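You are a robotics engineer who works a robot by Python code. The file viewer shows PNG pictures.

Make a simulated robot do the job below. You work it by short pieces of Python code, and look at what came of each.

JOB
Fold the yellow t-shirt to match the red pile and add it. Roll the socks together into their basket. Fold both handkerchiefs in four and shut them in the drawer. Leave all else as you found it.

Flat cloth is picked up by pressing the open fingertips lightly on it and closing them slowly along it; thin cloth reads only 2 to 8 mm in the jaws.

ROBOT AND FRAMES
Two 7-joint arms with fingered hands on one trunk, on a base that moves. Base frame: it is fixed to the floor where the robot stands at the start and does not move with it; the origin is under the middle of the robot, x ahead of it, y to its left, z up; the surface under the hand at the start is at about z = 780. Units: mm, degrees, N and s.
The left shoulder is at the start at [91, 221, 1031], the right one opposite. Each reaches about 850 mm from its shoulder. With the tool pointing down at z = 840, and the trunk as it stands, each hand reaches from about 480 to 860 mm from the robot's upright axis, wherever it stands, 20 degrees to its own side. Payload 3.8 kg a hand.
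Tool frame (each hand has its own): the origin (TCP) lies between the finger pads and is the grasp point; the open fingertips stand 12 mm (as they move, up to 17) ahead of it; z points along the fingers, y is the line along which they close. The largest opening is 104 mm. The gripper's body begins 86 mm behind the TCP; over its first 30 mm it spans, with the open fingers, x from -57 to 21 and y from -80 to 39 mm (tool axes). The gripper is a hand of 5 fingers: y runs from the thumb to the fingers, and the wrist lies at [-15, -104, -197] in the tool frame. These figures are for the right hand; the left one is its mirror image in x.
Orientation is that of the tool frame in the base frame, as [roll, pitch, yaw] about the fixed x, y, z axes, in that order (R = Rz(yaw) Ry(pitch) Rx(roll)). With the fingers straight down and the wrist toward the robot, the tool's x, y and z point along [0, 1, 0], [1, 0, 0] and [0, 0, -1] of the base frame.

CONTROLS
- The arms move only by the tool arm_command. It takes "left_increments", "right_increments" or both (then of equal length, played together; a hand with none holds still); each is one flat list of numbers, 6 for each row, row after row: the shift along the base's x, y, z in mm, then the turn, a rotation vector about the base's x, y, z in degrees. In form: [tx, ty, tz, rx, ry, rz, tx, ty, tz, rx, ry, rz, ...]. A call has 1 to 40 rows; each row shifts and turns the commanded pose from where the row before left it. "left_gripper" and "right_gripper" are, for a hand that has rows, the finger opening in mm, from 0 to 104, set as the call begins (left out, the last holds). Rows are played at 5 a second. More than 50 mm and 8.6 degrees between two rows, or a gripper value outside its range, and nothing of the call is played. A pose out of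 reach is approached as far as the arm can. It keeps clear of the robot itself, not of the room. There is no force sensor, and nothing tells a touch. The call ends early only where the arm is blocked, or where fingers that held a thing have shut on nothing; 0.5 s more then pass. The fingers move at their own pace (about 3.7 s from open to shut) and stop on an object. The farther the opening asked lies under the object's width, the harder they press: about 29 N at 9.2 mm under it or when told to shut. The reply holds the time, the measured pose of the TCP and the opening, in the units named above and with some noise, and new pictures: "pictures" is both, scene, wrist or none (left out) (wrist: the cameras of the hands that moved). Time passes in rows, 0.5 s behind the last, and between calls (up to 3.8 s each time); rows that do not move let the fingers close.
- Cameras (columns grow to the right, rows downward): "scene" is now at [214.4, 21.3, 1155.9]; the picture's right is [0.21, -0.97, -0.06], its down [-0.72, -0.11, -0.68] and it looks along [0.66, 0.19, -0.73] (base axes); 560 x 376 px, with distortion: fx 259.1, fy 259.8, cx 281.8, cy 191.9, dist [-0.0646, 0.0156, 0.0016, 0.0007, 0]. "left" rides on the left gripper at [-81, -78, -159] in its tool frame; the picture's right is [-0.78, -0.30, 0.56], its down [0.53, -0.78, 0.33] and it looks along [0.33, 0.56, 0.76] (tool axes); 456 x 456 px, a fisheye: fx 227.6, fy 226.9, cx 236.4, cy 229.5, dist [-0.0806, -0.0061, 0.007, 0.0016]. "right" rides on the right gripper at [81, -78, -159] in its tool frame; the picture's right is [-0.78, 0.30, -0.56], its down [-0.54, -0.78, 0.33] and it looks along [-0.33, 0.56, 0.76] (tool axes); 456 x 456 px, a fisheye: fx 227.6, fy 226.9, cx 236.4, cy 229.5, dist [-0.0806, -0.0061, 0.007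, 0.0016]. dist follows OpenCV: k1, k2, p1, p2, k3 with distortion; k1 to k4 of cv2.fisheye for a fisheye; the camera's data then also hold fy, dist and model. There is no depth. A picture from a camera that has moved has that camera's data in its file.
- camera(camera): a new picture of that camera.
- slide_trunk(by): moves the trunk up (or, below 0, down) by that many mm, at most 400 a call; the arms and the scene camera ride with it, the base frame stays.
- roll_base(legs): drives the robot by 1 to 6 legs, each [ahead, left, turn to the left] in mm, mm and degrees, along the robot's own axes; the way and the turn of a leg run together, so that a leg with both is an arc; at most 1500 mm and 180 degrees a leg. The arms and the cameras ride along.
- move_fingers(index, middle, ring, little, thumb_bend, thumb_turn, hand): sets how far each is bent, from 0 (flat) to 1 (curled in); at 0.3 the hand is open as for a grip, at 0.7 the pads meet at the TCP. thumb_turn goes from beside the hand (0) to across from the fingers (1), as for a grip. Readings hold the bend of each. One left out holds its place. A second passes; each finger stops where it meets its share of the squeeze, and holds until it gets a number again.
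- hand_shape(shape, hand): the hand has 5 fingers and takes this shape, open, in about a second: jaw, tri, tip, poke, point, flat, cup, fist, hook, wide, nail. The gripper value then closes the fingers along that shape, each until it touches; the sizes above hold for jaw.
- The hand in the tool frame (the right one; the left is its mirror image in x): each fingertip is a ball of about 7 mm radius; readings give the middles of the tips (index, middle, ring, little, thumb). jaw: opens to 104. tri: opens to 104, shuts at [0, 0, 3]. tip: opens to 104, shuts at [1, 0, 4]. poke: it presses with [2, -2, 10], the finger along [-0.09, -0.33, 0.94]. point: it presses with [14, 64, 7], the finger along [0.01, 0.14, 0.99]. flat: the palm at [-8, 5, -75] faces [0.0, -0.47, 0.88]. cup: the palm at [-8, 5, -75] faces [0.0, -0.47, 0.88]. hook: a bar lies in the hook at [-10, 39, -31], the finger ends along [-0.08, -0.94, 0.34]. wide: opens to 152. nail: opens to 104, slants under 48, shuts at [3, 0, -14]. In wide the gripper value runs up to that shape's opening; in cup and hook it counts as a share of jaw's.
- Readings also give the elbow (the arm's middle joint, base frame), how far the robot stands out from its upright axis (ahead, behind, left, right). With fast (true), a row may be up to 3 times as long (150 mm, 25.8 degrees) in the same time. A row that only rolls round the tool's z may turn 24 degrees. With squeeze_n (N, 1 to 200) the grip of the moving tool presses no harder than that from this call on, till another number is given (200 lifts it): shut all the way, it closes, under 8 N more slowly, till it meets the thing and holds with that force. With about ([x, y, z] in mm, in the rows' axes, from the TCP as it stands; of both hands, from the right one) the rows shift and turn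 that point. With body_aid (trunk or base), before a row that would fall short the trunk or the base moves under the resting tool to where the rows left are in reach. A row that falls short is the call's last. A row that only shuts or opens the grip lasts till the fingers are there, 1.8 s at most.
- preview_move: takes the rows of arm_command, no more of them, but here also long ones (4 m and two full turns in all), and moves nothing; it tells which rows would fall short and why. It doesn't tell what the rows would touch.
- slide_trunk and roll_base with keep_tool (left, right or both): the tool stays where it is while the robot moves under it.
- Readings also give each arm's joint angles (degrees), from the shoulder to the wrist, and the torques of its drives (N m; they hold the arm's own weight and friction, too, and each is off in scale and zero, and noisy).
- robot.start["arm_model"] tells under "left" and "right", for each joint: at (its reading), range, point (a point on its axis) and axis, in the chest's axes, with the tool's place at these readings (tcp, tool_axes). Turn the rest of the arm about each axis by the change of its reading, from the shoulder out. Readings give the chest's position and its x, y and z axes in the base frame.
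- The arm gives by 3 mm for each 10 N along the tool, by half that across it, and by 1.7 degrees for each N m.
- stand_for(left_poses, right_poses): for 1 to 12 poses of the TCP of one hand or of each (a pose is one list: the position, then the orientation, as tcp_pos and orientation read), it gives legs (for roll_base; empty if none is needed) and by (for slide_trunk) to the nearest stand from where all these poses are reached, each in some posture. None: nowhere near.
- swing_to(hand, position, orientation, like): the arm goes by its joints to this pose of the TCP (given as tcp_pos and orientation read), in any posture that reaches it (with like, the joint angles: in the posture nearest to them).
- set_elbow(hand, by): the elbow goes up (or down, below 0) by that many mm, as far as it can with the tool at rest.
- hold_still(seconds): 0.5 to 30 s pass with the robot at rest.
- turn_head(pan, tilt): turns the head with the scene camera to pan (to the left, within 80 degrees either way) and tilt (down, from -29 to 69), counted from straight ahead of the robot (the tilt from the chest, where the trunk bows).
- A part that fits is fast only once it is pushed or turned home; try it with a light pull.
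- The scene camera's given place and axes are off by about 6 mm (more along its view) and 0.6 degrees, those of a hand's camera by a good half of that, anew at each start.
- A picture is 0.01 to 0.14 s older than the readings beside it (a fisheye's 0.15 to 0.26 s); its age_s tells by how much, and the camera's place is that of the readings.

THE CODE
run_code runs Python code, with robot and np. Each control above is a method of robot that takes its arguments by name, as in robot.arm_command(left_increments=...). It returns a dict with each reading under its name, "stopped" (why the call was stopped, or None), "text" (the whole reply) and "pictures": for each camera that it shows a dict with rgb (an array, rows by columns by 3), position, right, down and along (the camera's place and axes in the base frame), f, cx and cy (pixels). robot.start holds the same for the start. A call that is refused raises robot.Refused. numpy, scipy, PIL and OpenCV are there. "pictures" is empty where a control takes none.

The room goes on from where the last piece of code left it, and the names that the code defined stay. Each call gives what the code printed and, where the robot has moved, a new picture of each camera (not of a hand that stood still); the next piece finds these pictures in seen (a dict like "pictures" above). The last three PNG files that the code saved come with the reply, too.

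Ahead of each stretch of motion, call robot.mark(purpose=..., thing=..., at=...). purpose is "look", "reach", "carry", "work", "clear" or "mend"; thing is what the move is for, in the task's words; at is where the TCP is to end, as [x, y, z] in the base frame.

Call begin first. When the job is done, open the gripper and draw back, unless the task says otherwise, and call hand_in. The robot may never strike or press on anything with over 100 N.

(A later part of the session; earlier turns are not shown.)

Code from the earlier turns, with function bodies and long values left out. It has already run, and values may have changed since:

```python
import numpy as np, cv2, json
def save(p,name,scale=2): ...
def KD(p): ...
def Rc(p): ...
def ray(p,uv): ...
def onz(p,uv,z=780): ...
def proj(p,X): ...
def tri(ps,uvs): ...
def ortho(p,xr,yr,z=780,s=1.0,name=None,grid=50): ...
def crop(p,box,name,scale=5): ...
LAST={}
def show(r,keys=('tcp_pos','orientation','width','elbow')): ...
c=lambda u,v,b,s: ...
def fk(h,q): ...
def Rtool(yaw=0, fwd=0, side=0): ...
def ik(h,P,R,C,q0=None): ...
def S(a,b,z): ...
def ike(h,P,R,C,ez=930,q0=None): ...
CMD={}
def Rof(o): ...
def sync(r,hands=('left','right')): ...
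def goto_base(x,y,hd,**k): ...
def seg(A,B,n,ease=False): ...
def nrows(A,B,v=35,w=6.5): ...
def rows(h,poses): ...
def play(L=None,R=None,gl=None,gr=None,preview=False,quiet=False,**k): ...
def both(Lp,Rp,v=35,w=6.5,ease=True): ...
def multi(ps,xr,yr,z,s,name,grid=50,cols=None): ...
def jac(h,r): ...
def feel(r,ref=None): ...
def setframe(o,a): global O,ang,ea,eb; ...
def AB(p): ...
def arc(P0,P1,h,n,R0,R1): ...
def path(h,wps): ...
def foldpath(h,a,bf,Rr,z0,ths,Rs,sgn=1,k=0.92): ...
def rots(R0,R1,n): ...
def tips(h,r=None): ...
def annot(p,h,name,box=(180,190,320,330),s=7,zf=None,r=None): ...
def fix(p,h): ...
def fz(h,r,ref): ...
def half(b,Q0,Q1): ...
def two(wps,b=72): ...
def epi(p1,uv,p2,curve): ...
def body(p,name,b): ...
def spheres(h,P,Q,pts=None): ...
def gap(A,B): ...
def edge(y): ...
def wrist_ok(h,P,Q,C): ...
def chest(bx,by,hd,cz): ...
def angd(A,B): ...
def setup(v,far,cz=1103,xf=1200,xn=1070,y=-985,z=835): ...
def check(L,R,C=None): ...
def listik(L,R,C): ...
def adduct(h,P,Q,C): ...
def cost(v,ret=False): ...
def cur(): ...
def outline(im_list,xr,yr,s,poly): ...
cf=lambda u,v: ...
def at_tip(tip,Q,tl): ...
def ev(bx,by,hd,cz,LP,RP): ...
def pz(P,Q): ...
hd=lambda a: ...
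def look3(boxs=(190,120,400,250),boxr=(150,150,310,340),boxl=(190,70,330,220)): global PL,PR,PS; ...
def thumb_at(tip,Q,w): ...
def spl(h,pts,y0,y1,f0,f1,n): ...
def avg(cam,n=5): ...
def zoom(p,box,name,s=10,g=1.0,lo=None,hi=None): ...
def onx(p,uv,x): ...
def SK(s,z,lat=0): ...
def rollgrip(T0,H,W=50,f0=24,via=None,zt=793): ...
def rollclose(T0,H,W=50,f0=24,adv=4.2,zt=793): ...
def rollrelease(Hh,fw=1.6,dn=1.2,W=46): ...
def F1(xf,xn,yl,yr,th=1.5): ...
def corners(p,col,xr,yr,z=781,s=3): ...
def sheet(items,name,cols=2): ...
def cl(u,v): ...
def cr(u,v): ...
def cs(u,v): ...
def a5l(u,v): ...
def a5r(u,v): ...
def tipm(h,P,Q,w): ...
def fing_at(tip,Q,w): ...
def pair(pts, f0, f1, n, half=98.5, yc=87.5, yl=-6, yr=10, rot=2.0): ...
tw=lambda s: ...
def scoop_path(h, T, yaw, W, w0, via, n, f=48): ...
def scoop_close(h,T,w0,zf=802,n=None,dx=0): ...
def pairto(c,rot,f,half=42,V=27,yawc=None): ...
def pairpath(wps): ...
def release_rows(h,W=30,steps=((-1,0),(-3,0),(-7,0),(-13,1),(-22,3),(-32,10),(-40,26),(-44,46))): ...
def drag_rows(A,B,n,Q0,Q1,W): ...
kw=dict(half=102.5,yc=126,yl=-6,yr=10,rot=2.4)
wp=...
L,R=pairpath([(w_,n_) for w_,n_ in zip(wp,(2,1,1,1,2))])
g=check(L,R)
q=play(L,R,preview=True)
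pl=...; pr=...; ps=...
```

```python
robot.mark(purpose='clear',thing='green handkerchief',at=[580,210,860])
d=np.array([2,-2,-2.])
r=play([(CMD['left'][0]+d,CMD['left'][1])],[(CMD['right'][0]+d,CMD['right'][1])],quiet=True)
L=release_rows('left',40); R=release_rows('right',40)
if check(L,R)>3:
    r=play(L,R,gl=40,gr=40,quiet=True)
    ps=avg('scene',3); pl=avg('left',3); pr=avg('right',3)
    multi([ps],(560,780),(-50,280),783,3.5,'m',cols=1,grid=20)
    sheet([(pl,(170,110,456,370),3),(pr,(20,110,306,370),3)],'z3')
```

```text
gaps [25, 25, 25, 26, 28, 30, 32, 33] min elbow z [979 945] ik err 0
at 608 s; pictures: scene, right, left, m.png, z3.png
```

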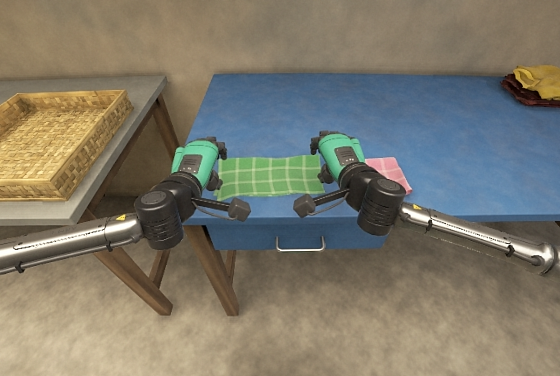

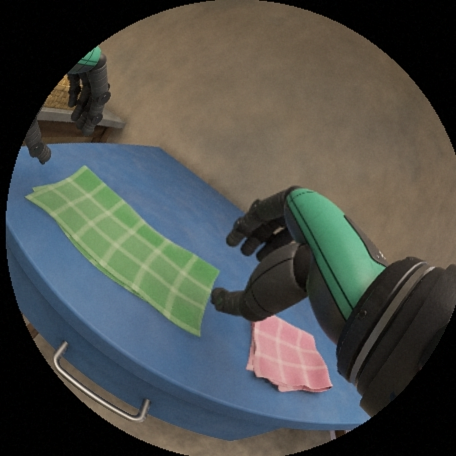

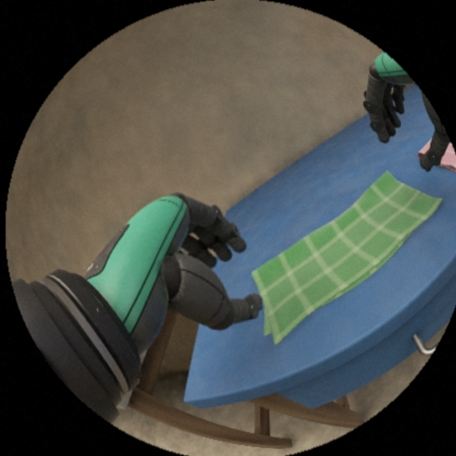

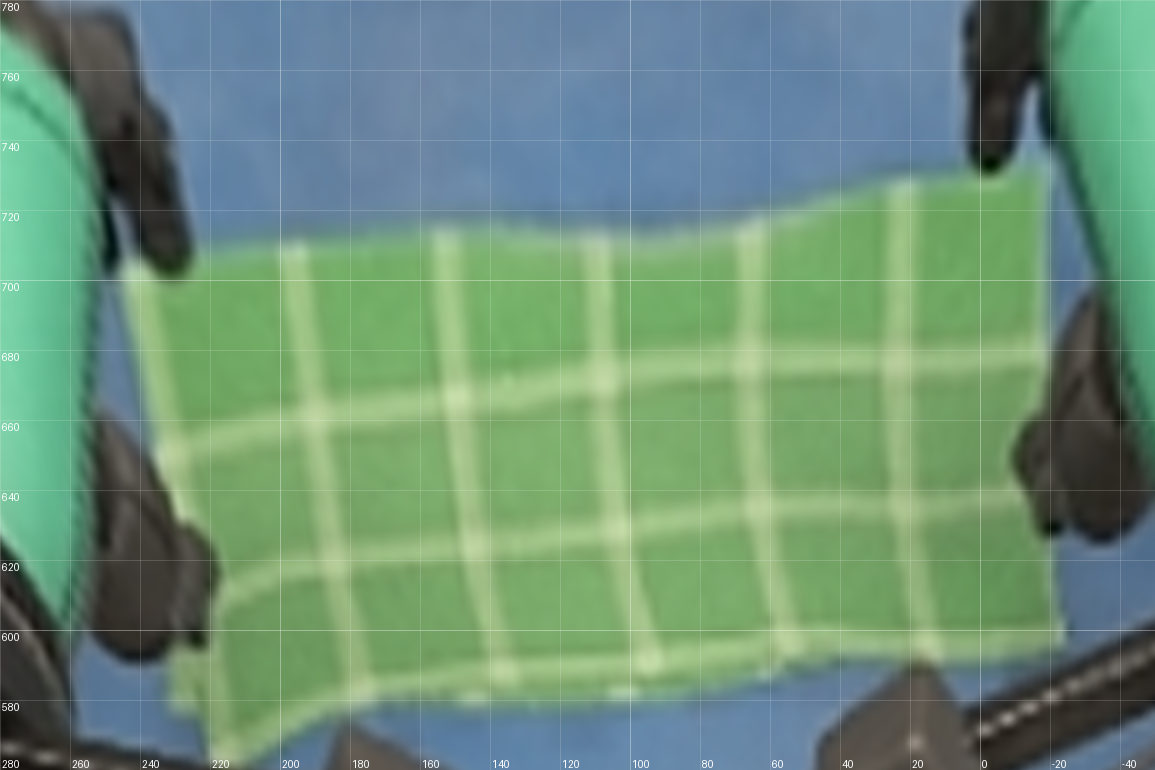

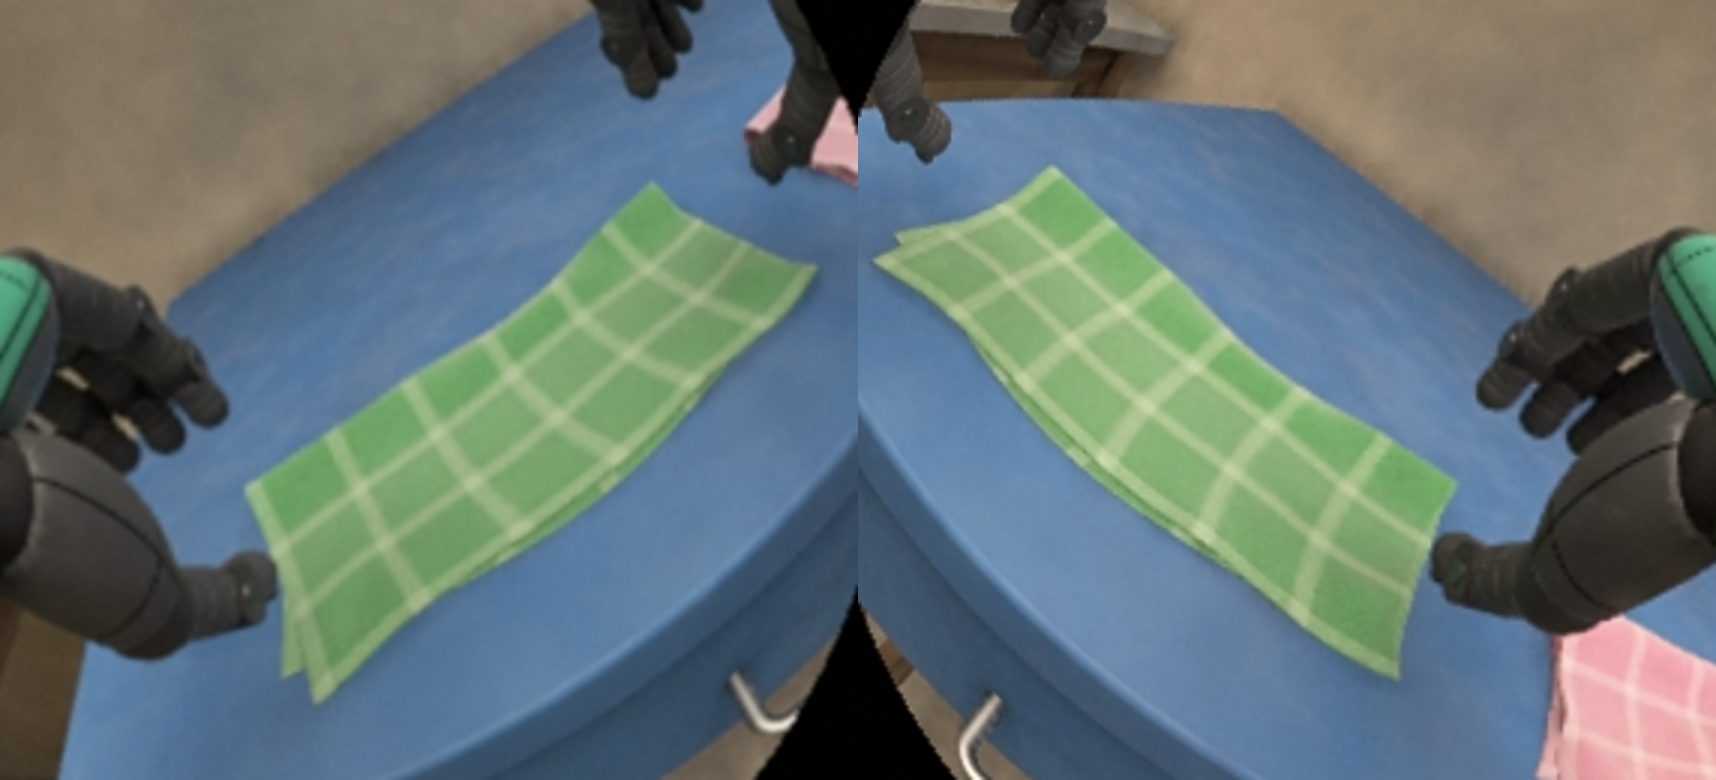

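```python
C0=np.array([648,108,795.]); Y0=72; Q0=Rtool(Y0,0.7,0)
yr=np.degrees(np.arctan2(CMD['right'][1][1,1],CMD['right'][1][0,1]))
R=spl('right',[(625,50,868),(644,100,844),C0+[0,0,14]],yr,Y0,38,0.7,12)
L=path('left',[((540,300,868),Rtool(-22,40,0),5)])
g=check(L,R); q=play(L,R+[(C0,Q0)],preview=True)
robot.mark(purpose='reach',thing='green handkerchief',at=C0.tolist())
if g>5 and 'every row' in q['text']:
    r=play(L,R,gr=100,gl=56,quiet=True); ref2=dict(LAST)
    r=play(None,path('right',[(C0+[0,0,5],Q0,1),(C0,Q0,1)]),quiet=True); feel(r,ref2); print(tips('right').round(1))
```

```text
gaps [68, 104, 140, 176, 211, 211, 200, 189, 181, 174, 169, 165] min elbow z [1018  981] ik err 0
every row is in reach
left fingertips at the last pose, as now bent (base frame): [[558.0, 286.0, 883.0], [564.0, 302.0, 883.0], [568.0, 318.0, 886.0], [569.0, 335.0, 897.0], [521.0, 308.0, 848.0]]
right fingertips at the last pose, as now bent (base frame): [[651.0, 136.0, 792.0], [667.0, 131.0, 792.0], [683.0, 126.0, 796.0], [698.0, 123.0, 808.0], [639.0, 82.0, 792.0]]
left cmd [540. 300. 868.] err [-1.  -0.3  0.4] w 54.5 tipz [  3.3   3.8  -0.4 -12.1   2.9] tau [5.48, 3.68, 7.2, 1.68, -0.34, -0.45, 0.03] F~[ 0.3  0.4 -0.8]
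right cmd [648. 108. 795.] err [0.4 0.5 1.8] w 96.6 tipz [  2.6   3.3   0.4 -18.6   1.8] tau [15.08, 0.03, 5.42, 1.46, 0.14, 0.55, -0.08] F~[ 0.1 -1.1  3.3]
[[660.2 164.  795.1]
 [676.6 160.  794.4]
 [692.3 155.  797.4]
 [706.2 147.7 816.4]
 [630.5  53.1 794.1]]
at 612 s; pictures: scene, right, left
```

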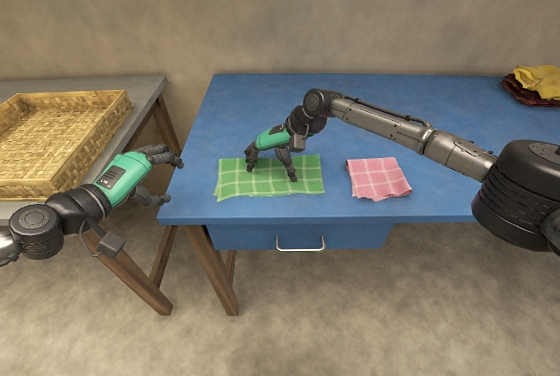

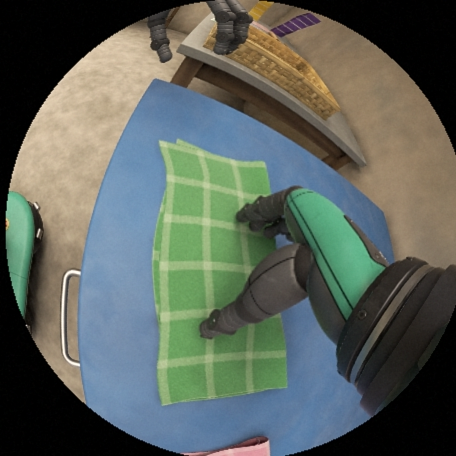

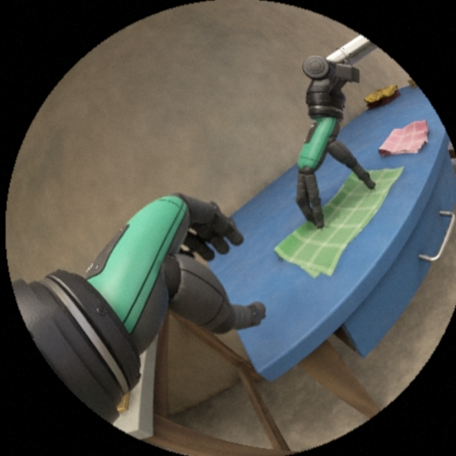

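```python
C0=np.array([648,108,794.2]); C1=np.array([626,108,794.0])
tw=lambda s:(C0+(C1-C0)*s*s,Rtool(Y0-93*s,0.7,0))
robot.mark(purpose='work',thing='green handkerchief',at=C1.tolist())
ss=[0,0.04]+list(np.linspace(0.11,0.96,11))+[1]
R=[tw(s) for s in ss]
g=check(None,R); q=play(None,R,preview=True)
if g>5 and 'every row' in q['text']:
    r=play(None,R,quiet=True); feel(r,ref2)
    ps=avg('scene',3); pr=avg('right',3); pl=avg('left',3)
    multi([ps,pr,pl],(480,780),(10,200),782,3,'m',cols=3,grid=20)
```

```text
gaps [167, 169, 172, 163, 148, 132, 117, 102, 89, 77, 67, 60, 55, 54] min elbow z [1072 1034] ik err 0
every row is in reach
right fingertips at the last pose, as now bent (base frame): [[681.0, 93.0, 792.0], [676.0, 77.0, 791.0], [670.0, 61.0, 795.0], [663.0, 48.0, 813.0], [572.0, 129.0, 792.0]]
left cmd [540. 300. 868.] err [-0.9  0.6  0.2] w 54.5 tipz [  3.3   3.8  -0.4 -12.1   2.9] tau [5.51, 4.0, 7.08, 1.6, -0.28, -0.43, 0.09] F~[ 1.3 -0.1 -1.1]
right cmd [626. 108. 794.] err [-0.1  0.2  1.4] w 93.4 tipz [  2.6   4.3   0.4 -18.6   2. ] tau [14.4, 0.77, 5.66, 0.11, -0.68, 0.0, -0.09] F~[-2.7  1.9  3.3]
at 615 s; pictures: scene, right, m.png
```

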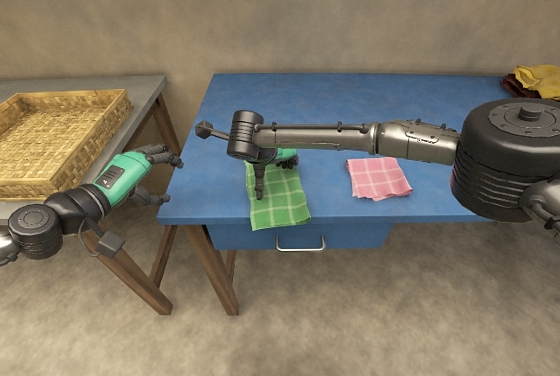

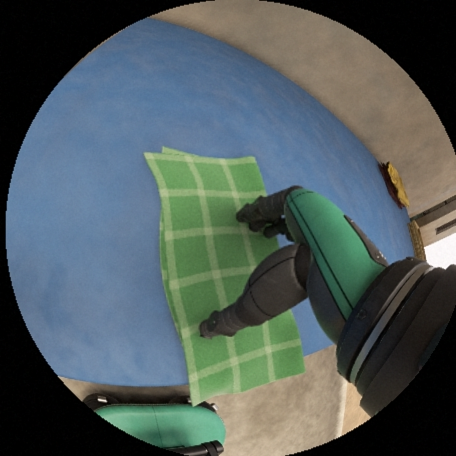

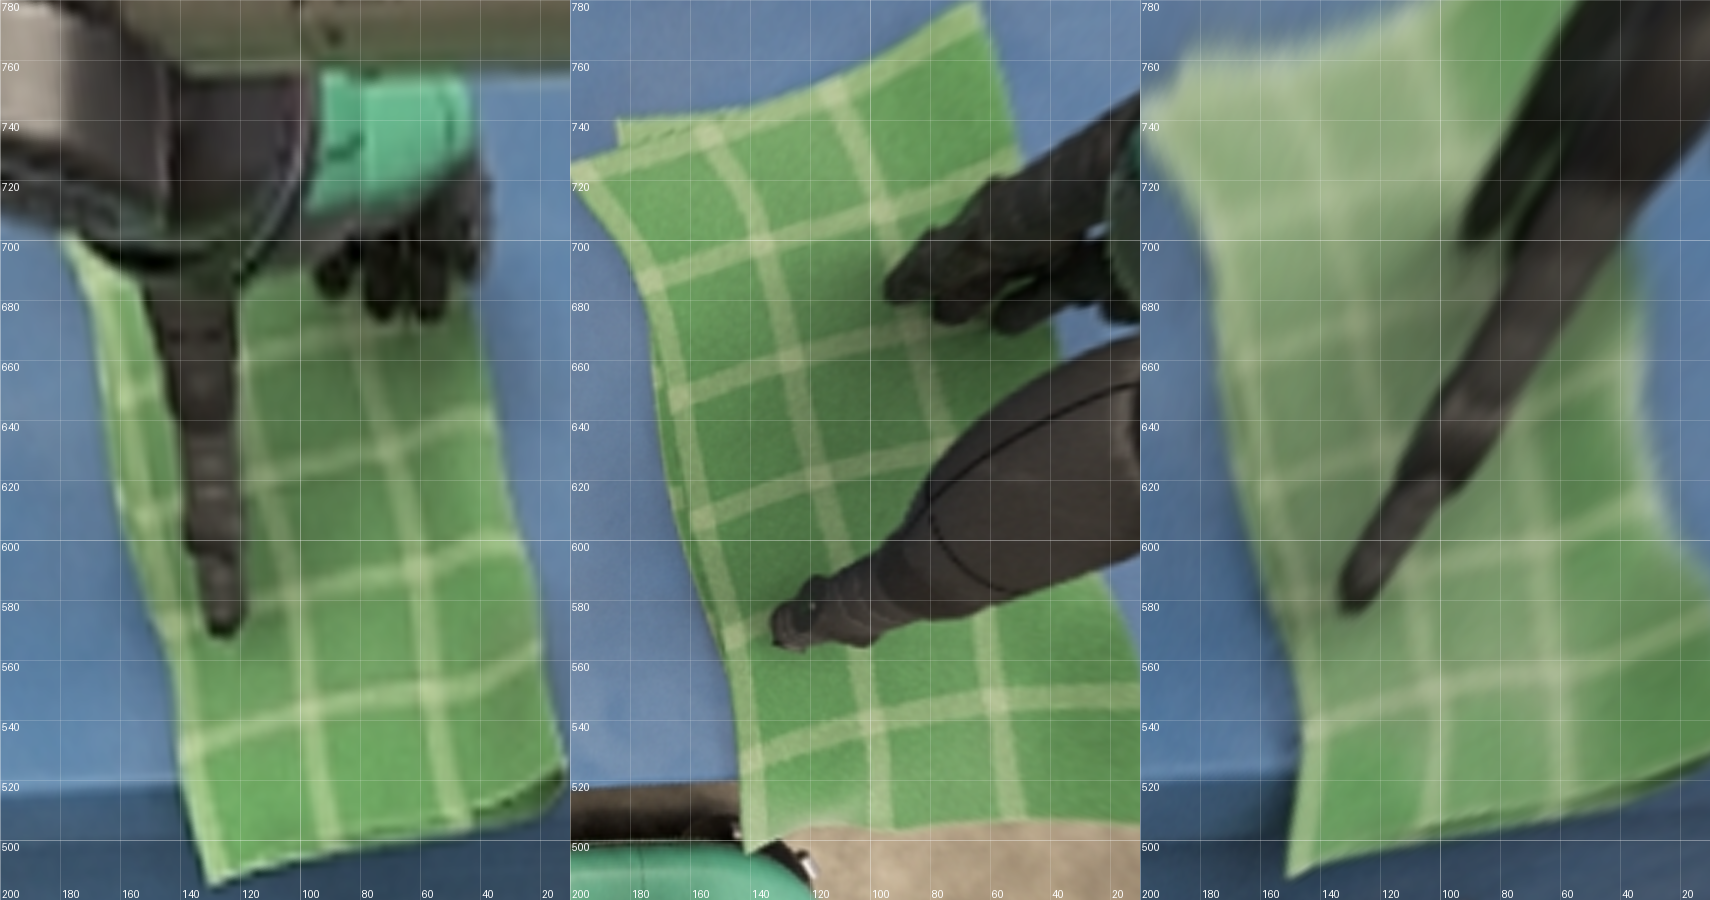

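```python
C2=C1+[-1,0,-0.8]
R=[(C2,Rtool(-21-a,1.2,0)) for a in (1,6,11)]
if check(None,R)>5:
    r=play(None,R,quiet=True); feel(r,ref2)
    ps=avg('scene',3); pr=avg('right',3); pl=avg('left',3)
    multi([ps,pr,pl],(480,780),(0,190),782,3,'m',cols=3,grid=20)
```

```text
gaps [53, 54, 57] min elbow z [1072 1067] ik err 0
left cmd [540. 300. 868.] err [-1.1  0.6  0.2] w 54.5 tipz [  3.3   3.8  -0.4 -12.1   2.9] tau [5.58, 4.01, 7.29, 1.11, -0.25, -0.34, 0.09] F~[ 0.6 -0.  -0.7]
right cmd [625.  108.  793.2] err [-0.7  0.8  1.5] w 94.8 tipz [  2.6   3.8   0.4 -18.6   1.8] tau [13.62, -0.36, 4.51, -0.22, -0.79, -0.11, 0.04] F~[-2.3  2.2  4.2]
at 617 s; pictures: scene, right, m.png
```

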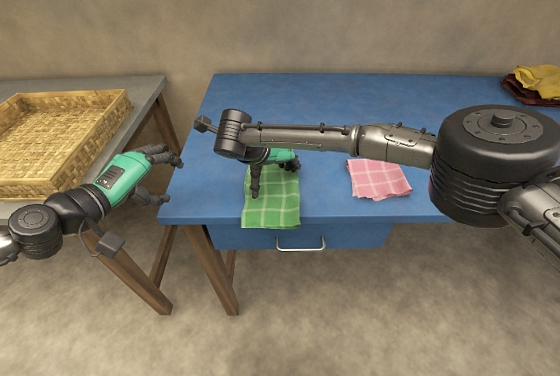

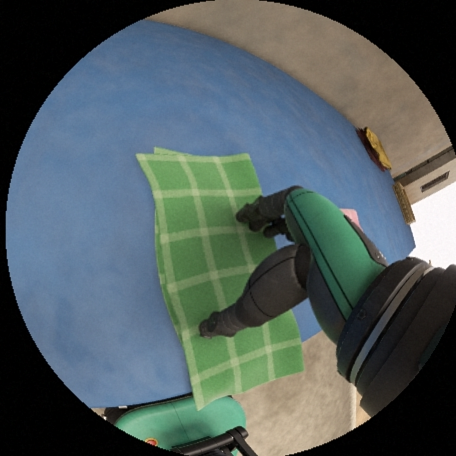

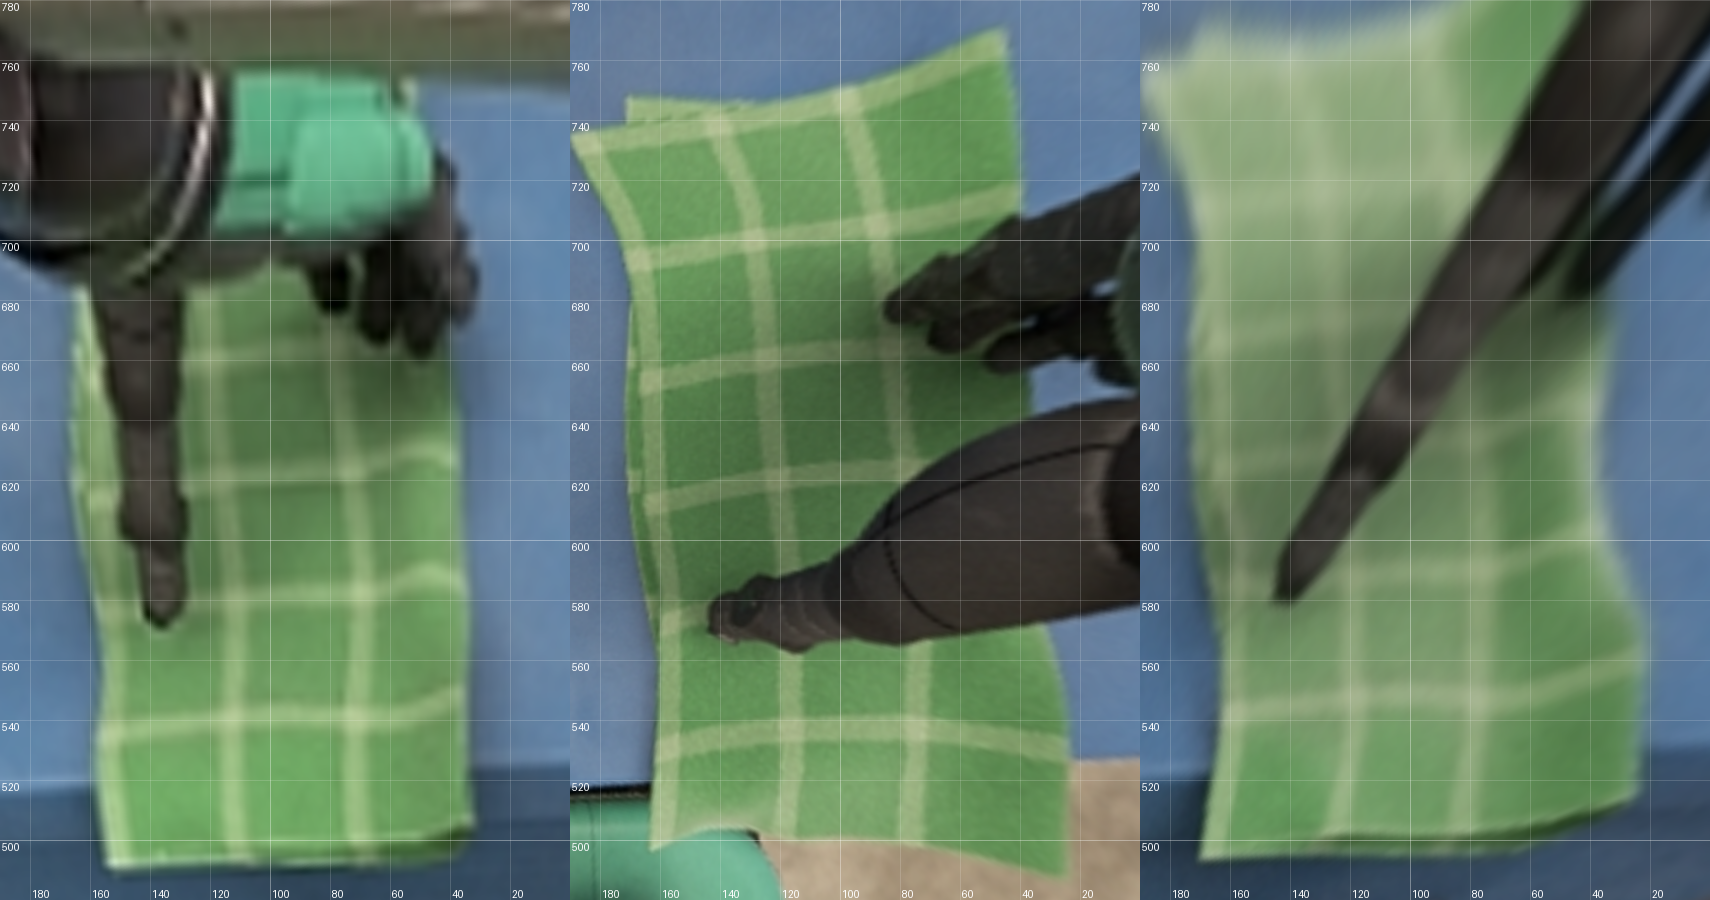

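```python
P,Q=CMD['right']
r=play(None,[(P+[0,0,14],Q)],quiet=True)
robot.mark(purpose='reach',thing='green handkerchief',at=[530,135,778])
W=56; TL=np.array([509.5,143,750.]); TR=np.array([513.5,53,750.])
R=scoop_path('right',TR,29,W,95,[(545,105,832),(486,52,815),(470,35,772),(488,41,751)],14)
L=scoop_path('left',TL,-25,W,55,[(490,250,835),(466,188,790),(466,163,762),(486,153,750)],14)
g=check(L,R); q=play(L,R,preview=True)
if g>5 and 'every row' in q['text']:
    r=play(L,R,gl=W,gr=W,quiet=True); ref2=dict(LAST); print(tips('left').round(),tips('right').round(),r['left_elbow'],r['right_elbow'])
    ps=avg('scene',3); pl=avg('left',3); pr=avg('right',3)
    sheet([(pl,(170,160,390,350),4),(pr,(80,160,300,350),4)],'z3')
```

```text
right [([572, 812], [664, 820]), ([563, 822], [653, 836]), ([553, 830], [640, 849]), ([541, 832], [623, 856]), ([526, 830], [602, 858]), ([509, 826], [579, 857]), ([494, 820], [557, 853]), ([484, 812], [544, 850]), ([475, 795], [531, 837]), ([470, 775], [523, 821]), ([476, 759], [524, 808]), ([490, 751], [532, 803]), ([502, 750], [544, 802]), ([514, 750], [556, 802])]
left [([512, 843], [562, 888]), ([506, 842], [556, 888]), ([499, 839], [548, 886]), ([492, 836], [541, 884]), ([486, 832], [534, 880]), ([478, 822], [525, 871]), ([471, 810], [518, 859]), ([466, 796], [513, 846]), ([466, 782], [512, 832]), ([466, 767], [511, 818]), ([471, 756], [515, 807]), ([486, 750], [530, 802]), ([499, 750], [542, 802]), ([510, 750], [553, 802])]
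gaps [48, 41, 40, 43, 47, 55, 51, 45, 38, 35, 35, 38, 27, 17] min elbow z [ 955 1076] ik err 0
every row is in reach
left fingertips at the last pose, as now bent (base frame): [[549.0, 118.0, 802.0], [556.0, 133.0, 802.0], [561.0, 149.0, 805.0], [561.0, 167.0, 815.0], [508.0, 144.0, 750.0]]
right fingertips at the last pose, as now bent (base frame): [[565.0, 88.0, 819.0], [574.0, 74.0, 818.0], [580.0, 58.0, 822.0], [574.0, 37.0, 832.0], [500.0, 47.0, 735.0]]
[[550. 118. 802.]
 [557. 133. 802.]
 [561. 149. 805.]
 [561. 167. 814.]
 [508. 144. 750.]] [[553.  81. 803.]
 [561.  67. 803.]
 [566.  50. 805.]
 [567.  34. 816.]
 [513.  53. 751.]] [190.1, 505.0, 959.2] [323.1, -326.8, 1017.0]
at 621 s; pictures: scene, right, left, z3.png
```

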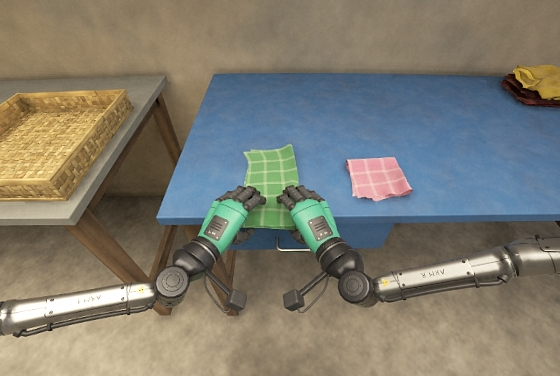

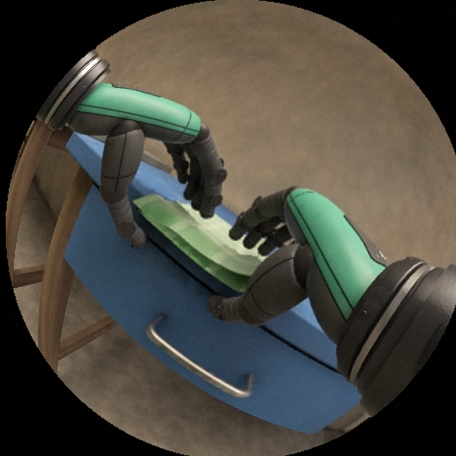

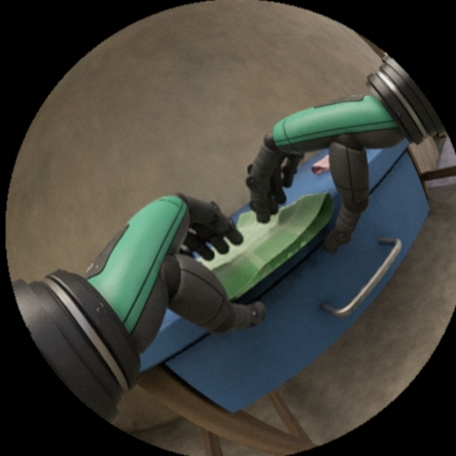

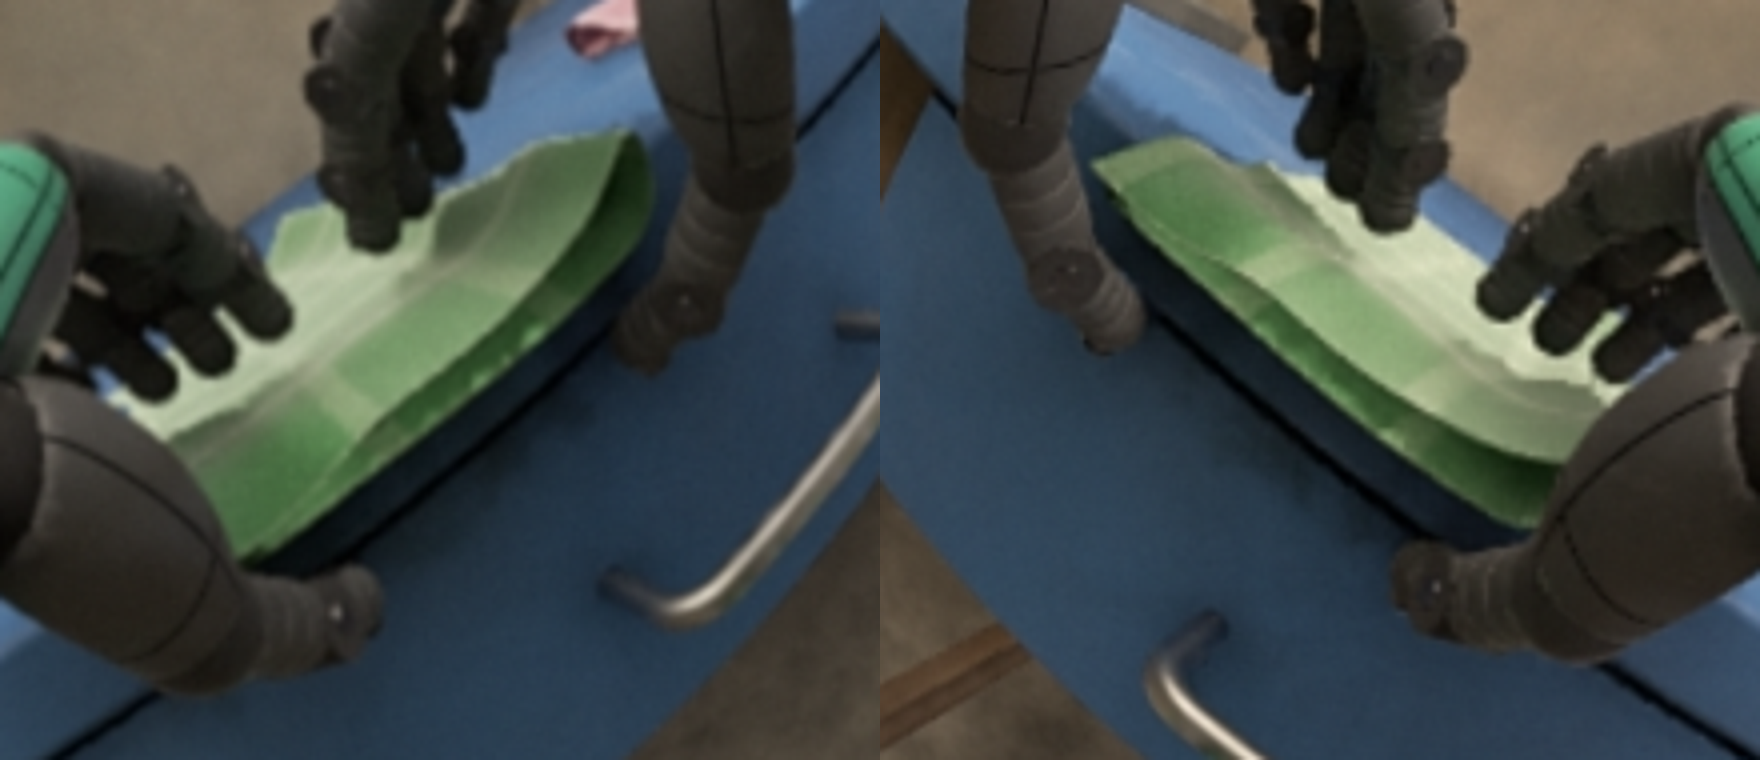

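```python
robot.mark(purpose='work',thing='green handkerchief',at=[513,142,798])
L=scoop_close('left',TL+[1,0,0],56,801.5); R=scoop_close('right',TR+[0.5,1,0],56,803.5)
if check(L,R)>5:
    r=play(L,R,gl=0,gr=0,quiet=True); print(r['left_fingertips'],r['right_fingertips'])
    pl=avg('left',2); pr=avg('right',2)
    sheet([(pl,(170,160,390,350),4),(pr,(80,160,300,350),4)],'z3')
```

```text
gaps [18, 19, 21, 23, 24, 26, 28, 29, 31, 33, 33] min elbow z [ 959 1018] ik err 0
[[-7.1, 6.2, 5.4], [10.1, 2.7, 5.7], [26.6, -0.1, -0.1], [41.8, 0.7, -11.6], [0.1, -10.1, 3.7]] [[5.4, 2.0, 3.4], [-11.4, 3.7, 4.5], [-28.4, 0.0, 0.8], [-42.6, 2.1, -11.5], [-0.8, -11.4, 4.2]]
at 625 s; pictures: scene, right, left, z3.png
```

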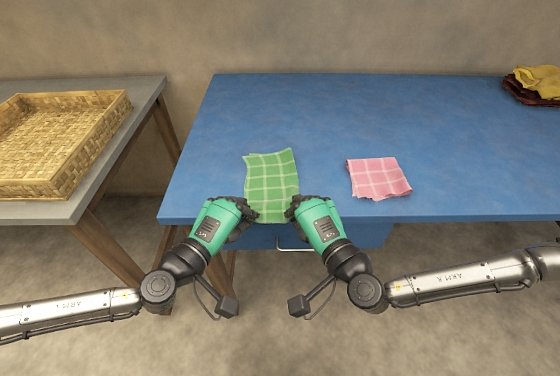

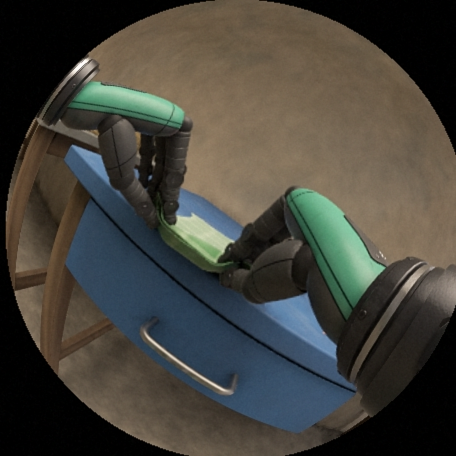

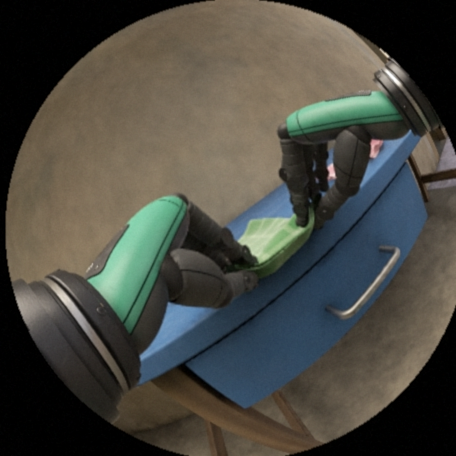

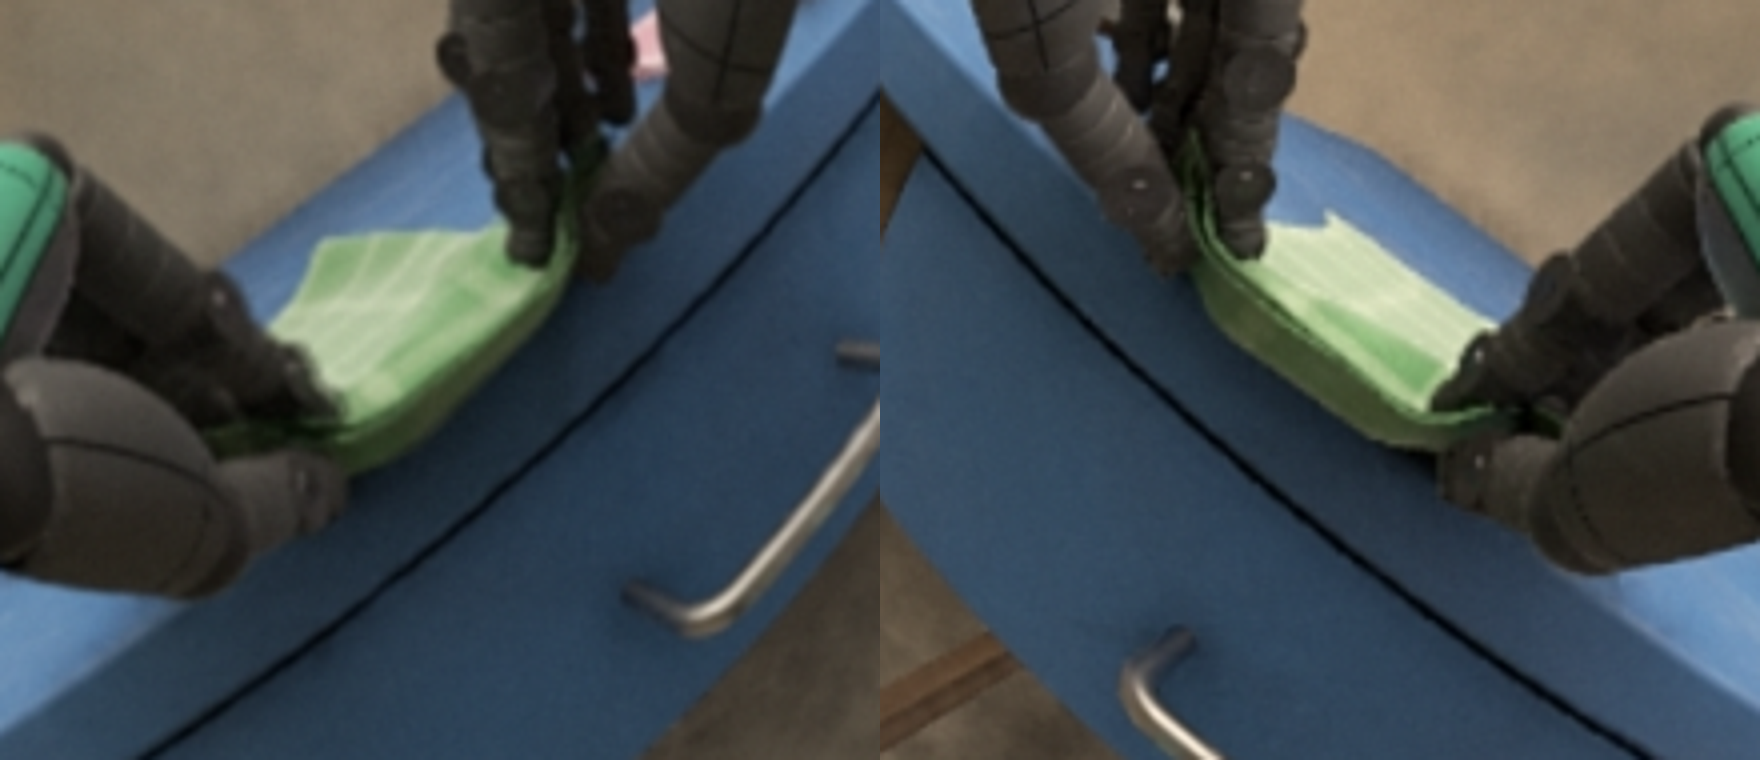

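```python
print(CMD['left'][0],CMD['right'][0])
robot.mark(purpose='work',thing='green handkerchief',at=[522,150,1048])
kw=dict(half=42.5,yl=-25,yr=29,rot=2.4,yc=106)
L,R=pair([(538,860,100),(560,960,103),(526,1048,106)],48,32,12,**kw)
g=check(L,R); q=play(L,R,preview=True)
if g>3 and 'every row' in q['text']:
    r=play(L,R,quiet=True); print(r['left_fingertips'],r['right_fingertips'],r['left_elbow'],r['right_elbow'])
```

```text
[513.02773327 141.82129862 797.93380563] [516.43935378  55.35215588 799.93380563]
gaps [31, 30, 28, 27, 25, 24, 22, 20, 18, 16, 15, 13] min elbow z [ 979 1035] ik err 0
every row is in reach
left fingertips at the last pose, as now bent (base frame): [[526.0, 137.0, 1048.0], [531.0, 159.0, 1044.0], [535.0, 174.0, 1049.0], [536.0, 190.0, 1059.0], [519.0, 148.0, 1042.0]]
right fingertips at the last pose, as now bent (base frame): [[529.0, 71.0, 1046.0], [538.0, 56.0, 1047.0], [542.0, 40.0, 1048.0], [545.0, 24.0, 1060.0], [524.0, 59.0, 1041.0]]
[[-10.0, 6.4, 4.9], [11.8, -0.3, 3.8], [26.6, -0.1, -0.1], [41.8, 0.7, -11.6], [-3.1, -7.3, 4.2]] [[6.1, 1.9, 3.5], [-11.4, 3.7, 4.5], [-28.4, 0.0, 0.8], [-42.6, 2.1, -11.5], [-1.6, -7.7, 3.0]] [206.8, 535.1, 1111.0] [283.0, -355.9, 1212.1]
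at 628 s; pictures: scene, right, left
```

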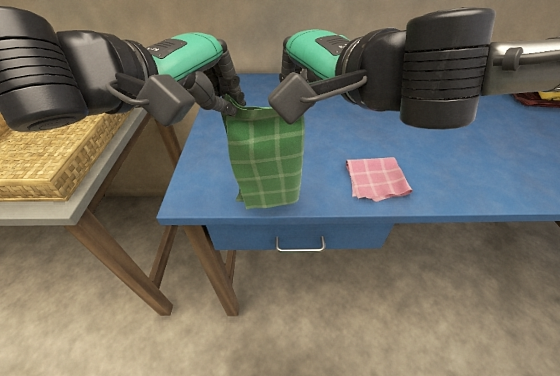

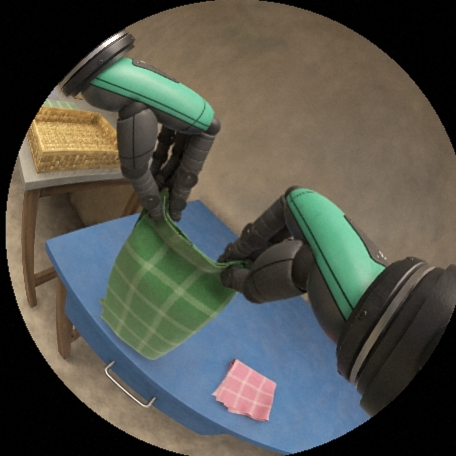

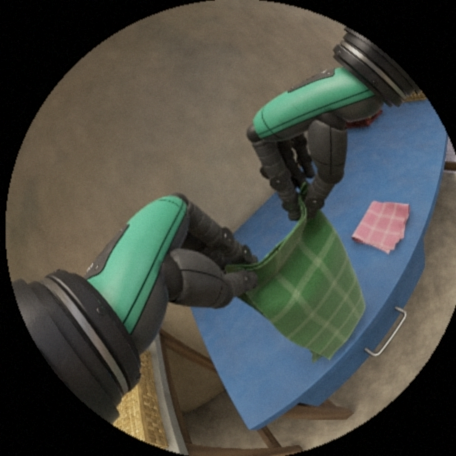

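```python
robot.mark(purpose='work',thing='green handkerchief',at=[688,150,893])
L,R=pair([(552,1030),(618,968),(690,893)],32,32,10,**kw)
g=check(L,R); q=play(L,R,preview=True)
if g>3 and 'every row' in q['text']:
    r=play(L,R,quiet=True)
    ps=avg('scene',3); pl=avg('left',3); pr=avg('right',3)
    multi([ps,pl,pr],(530,750),(0,210),782,3.0,'m',cols=3,grid=20)
```

```text
gaps [13, 13, 13, 13, 13, 13, 13, 13, 13, 13] min elbow z [1046 1115] ik err 0
every row is in reach
left fingertips at the last pose, as now bent (base frame): [[690.0, 137.0, 893.0], [694.0, 159.0, 890.0], [699.0, 174.0, 894.0], [700.0, 190.0, 904.0], [682.0, 148.0, 887.0]]
right fingertips at the last pose, as now bent (base frame): [[693.0, 71.0, 891.0], [702.0, 56.0, 892.0], [706.0, 40.0, 893.0], [709.0, 24.0, 905.0], [689.0, 59.0, 887.0]]
at 633 s; pictures: scene, right, left, m.png
```

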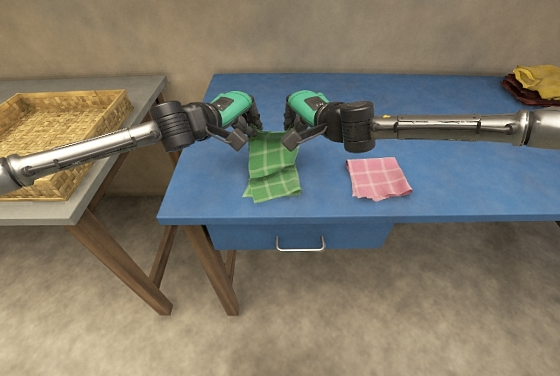

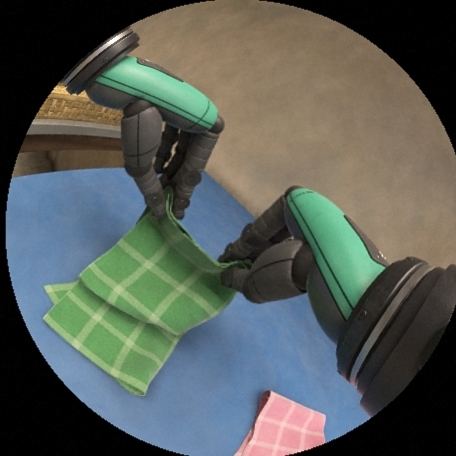

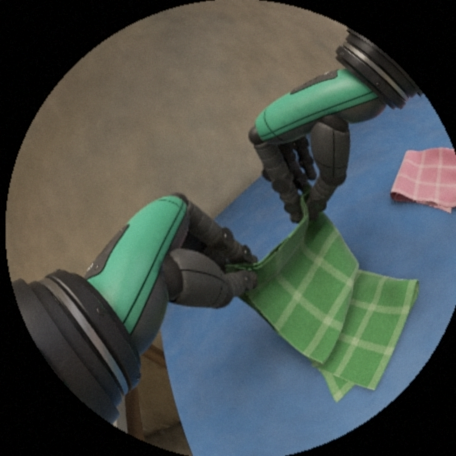

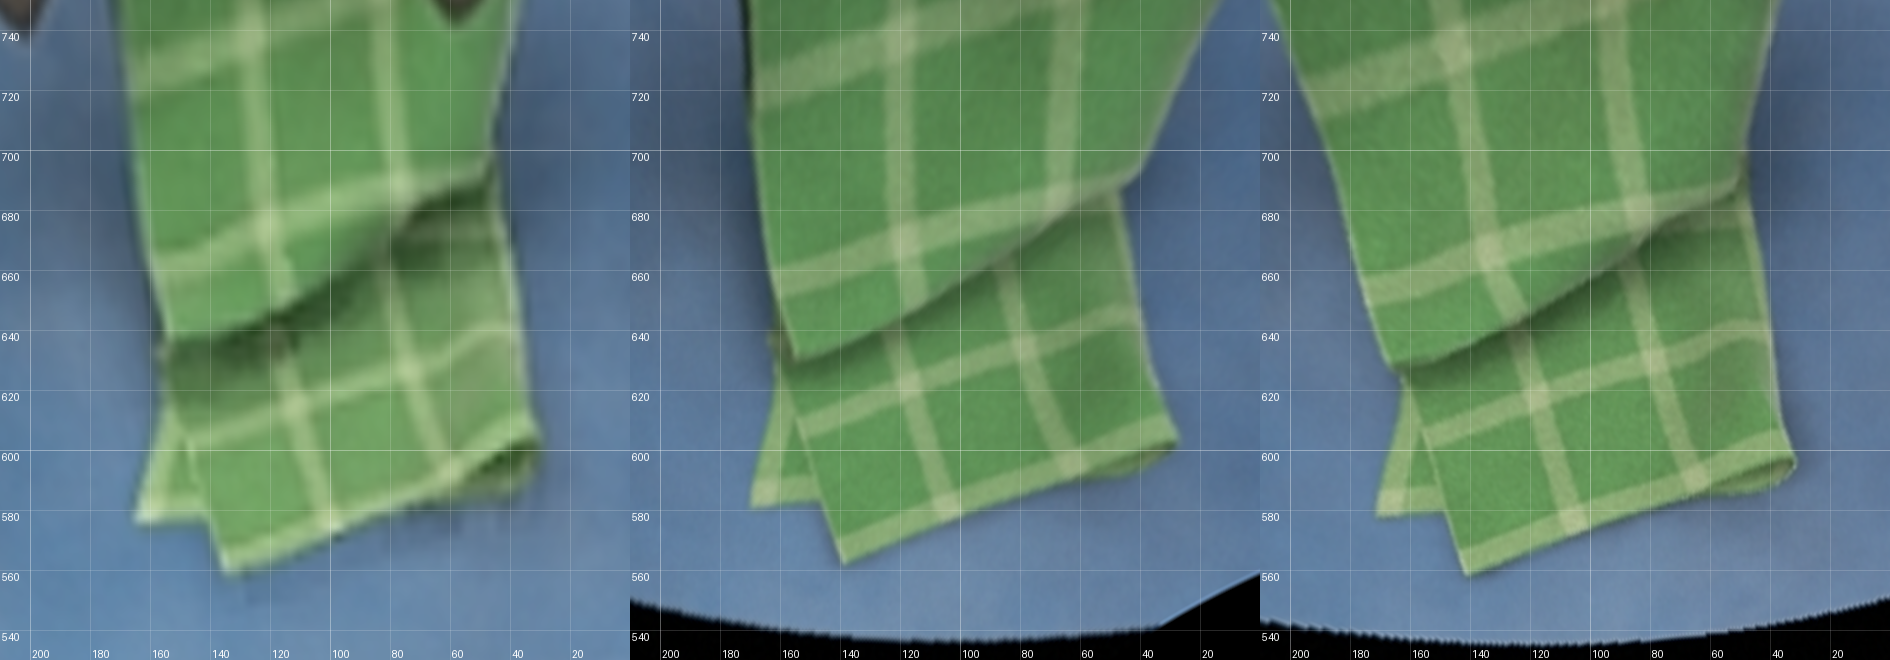

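```python
robot.mark(purpose='mend',thing='green handkerchief',at=[745,150,900])
L,R=pair([(715,902),(748,900)],32,32,4,**kw)
g=check(L,R); q=play(L,R,preview=True)
if g>3 and 'every row' in q['text']:
    r=play(L,R,quiet=True)
    ps=avg('scene',3); pl=avg('left',3); pr=avg('right',3)
    multi([ps,pl,pr],(540,760),(0,210),782,3.0,'m',cols=3,grid=20)
```

```text
gaps [13, 13, 13, 13] min elbow z [1048 1118] ik err 0
every row is in reach
left fingertips at the last pose, as now bent (base frame): [[748.0, 137.0, 900.0], [752.0, 159.0, 897.0], [757.0, 174.0, 901.0], [758.0, 190.0, 911.0], [740.0, 148.0, 894.0]]
right fingertips at the last pose, as now bent (base frame): [[751.0, 71.0, 898.0], [760.0, 56.0, 899.0], [764.0, 40.0, 900.0], [767.0, 24.0, 912.0], [747.0, 59.0, 894.0]]
at 634 s; pictures: scene, right, left, m.png
```

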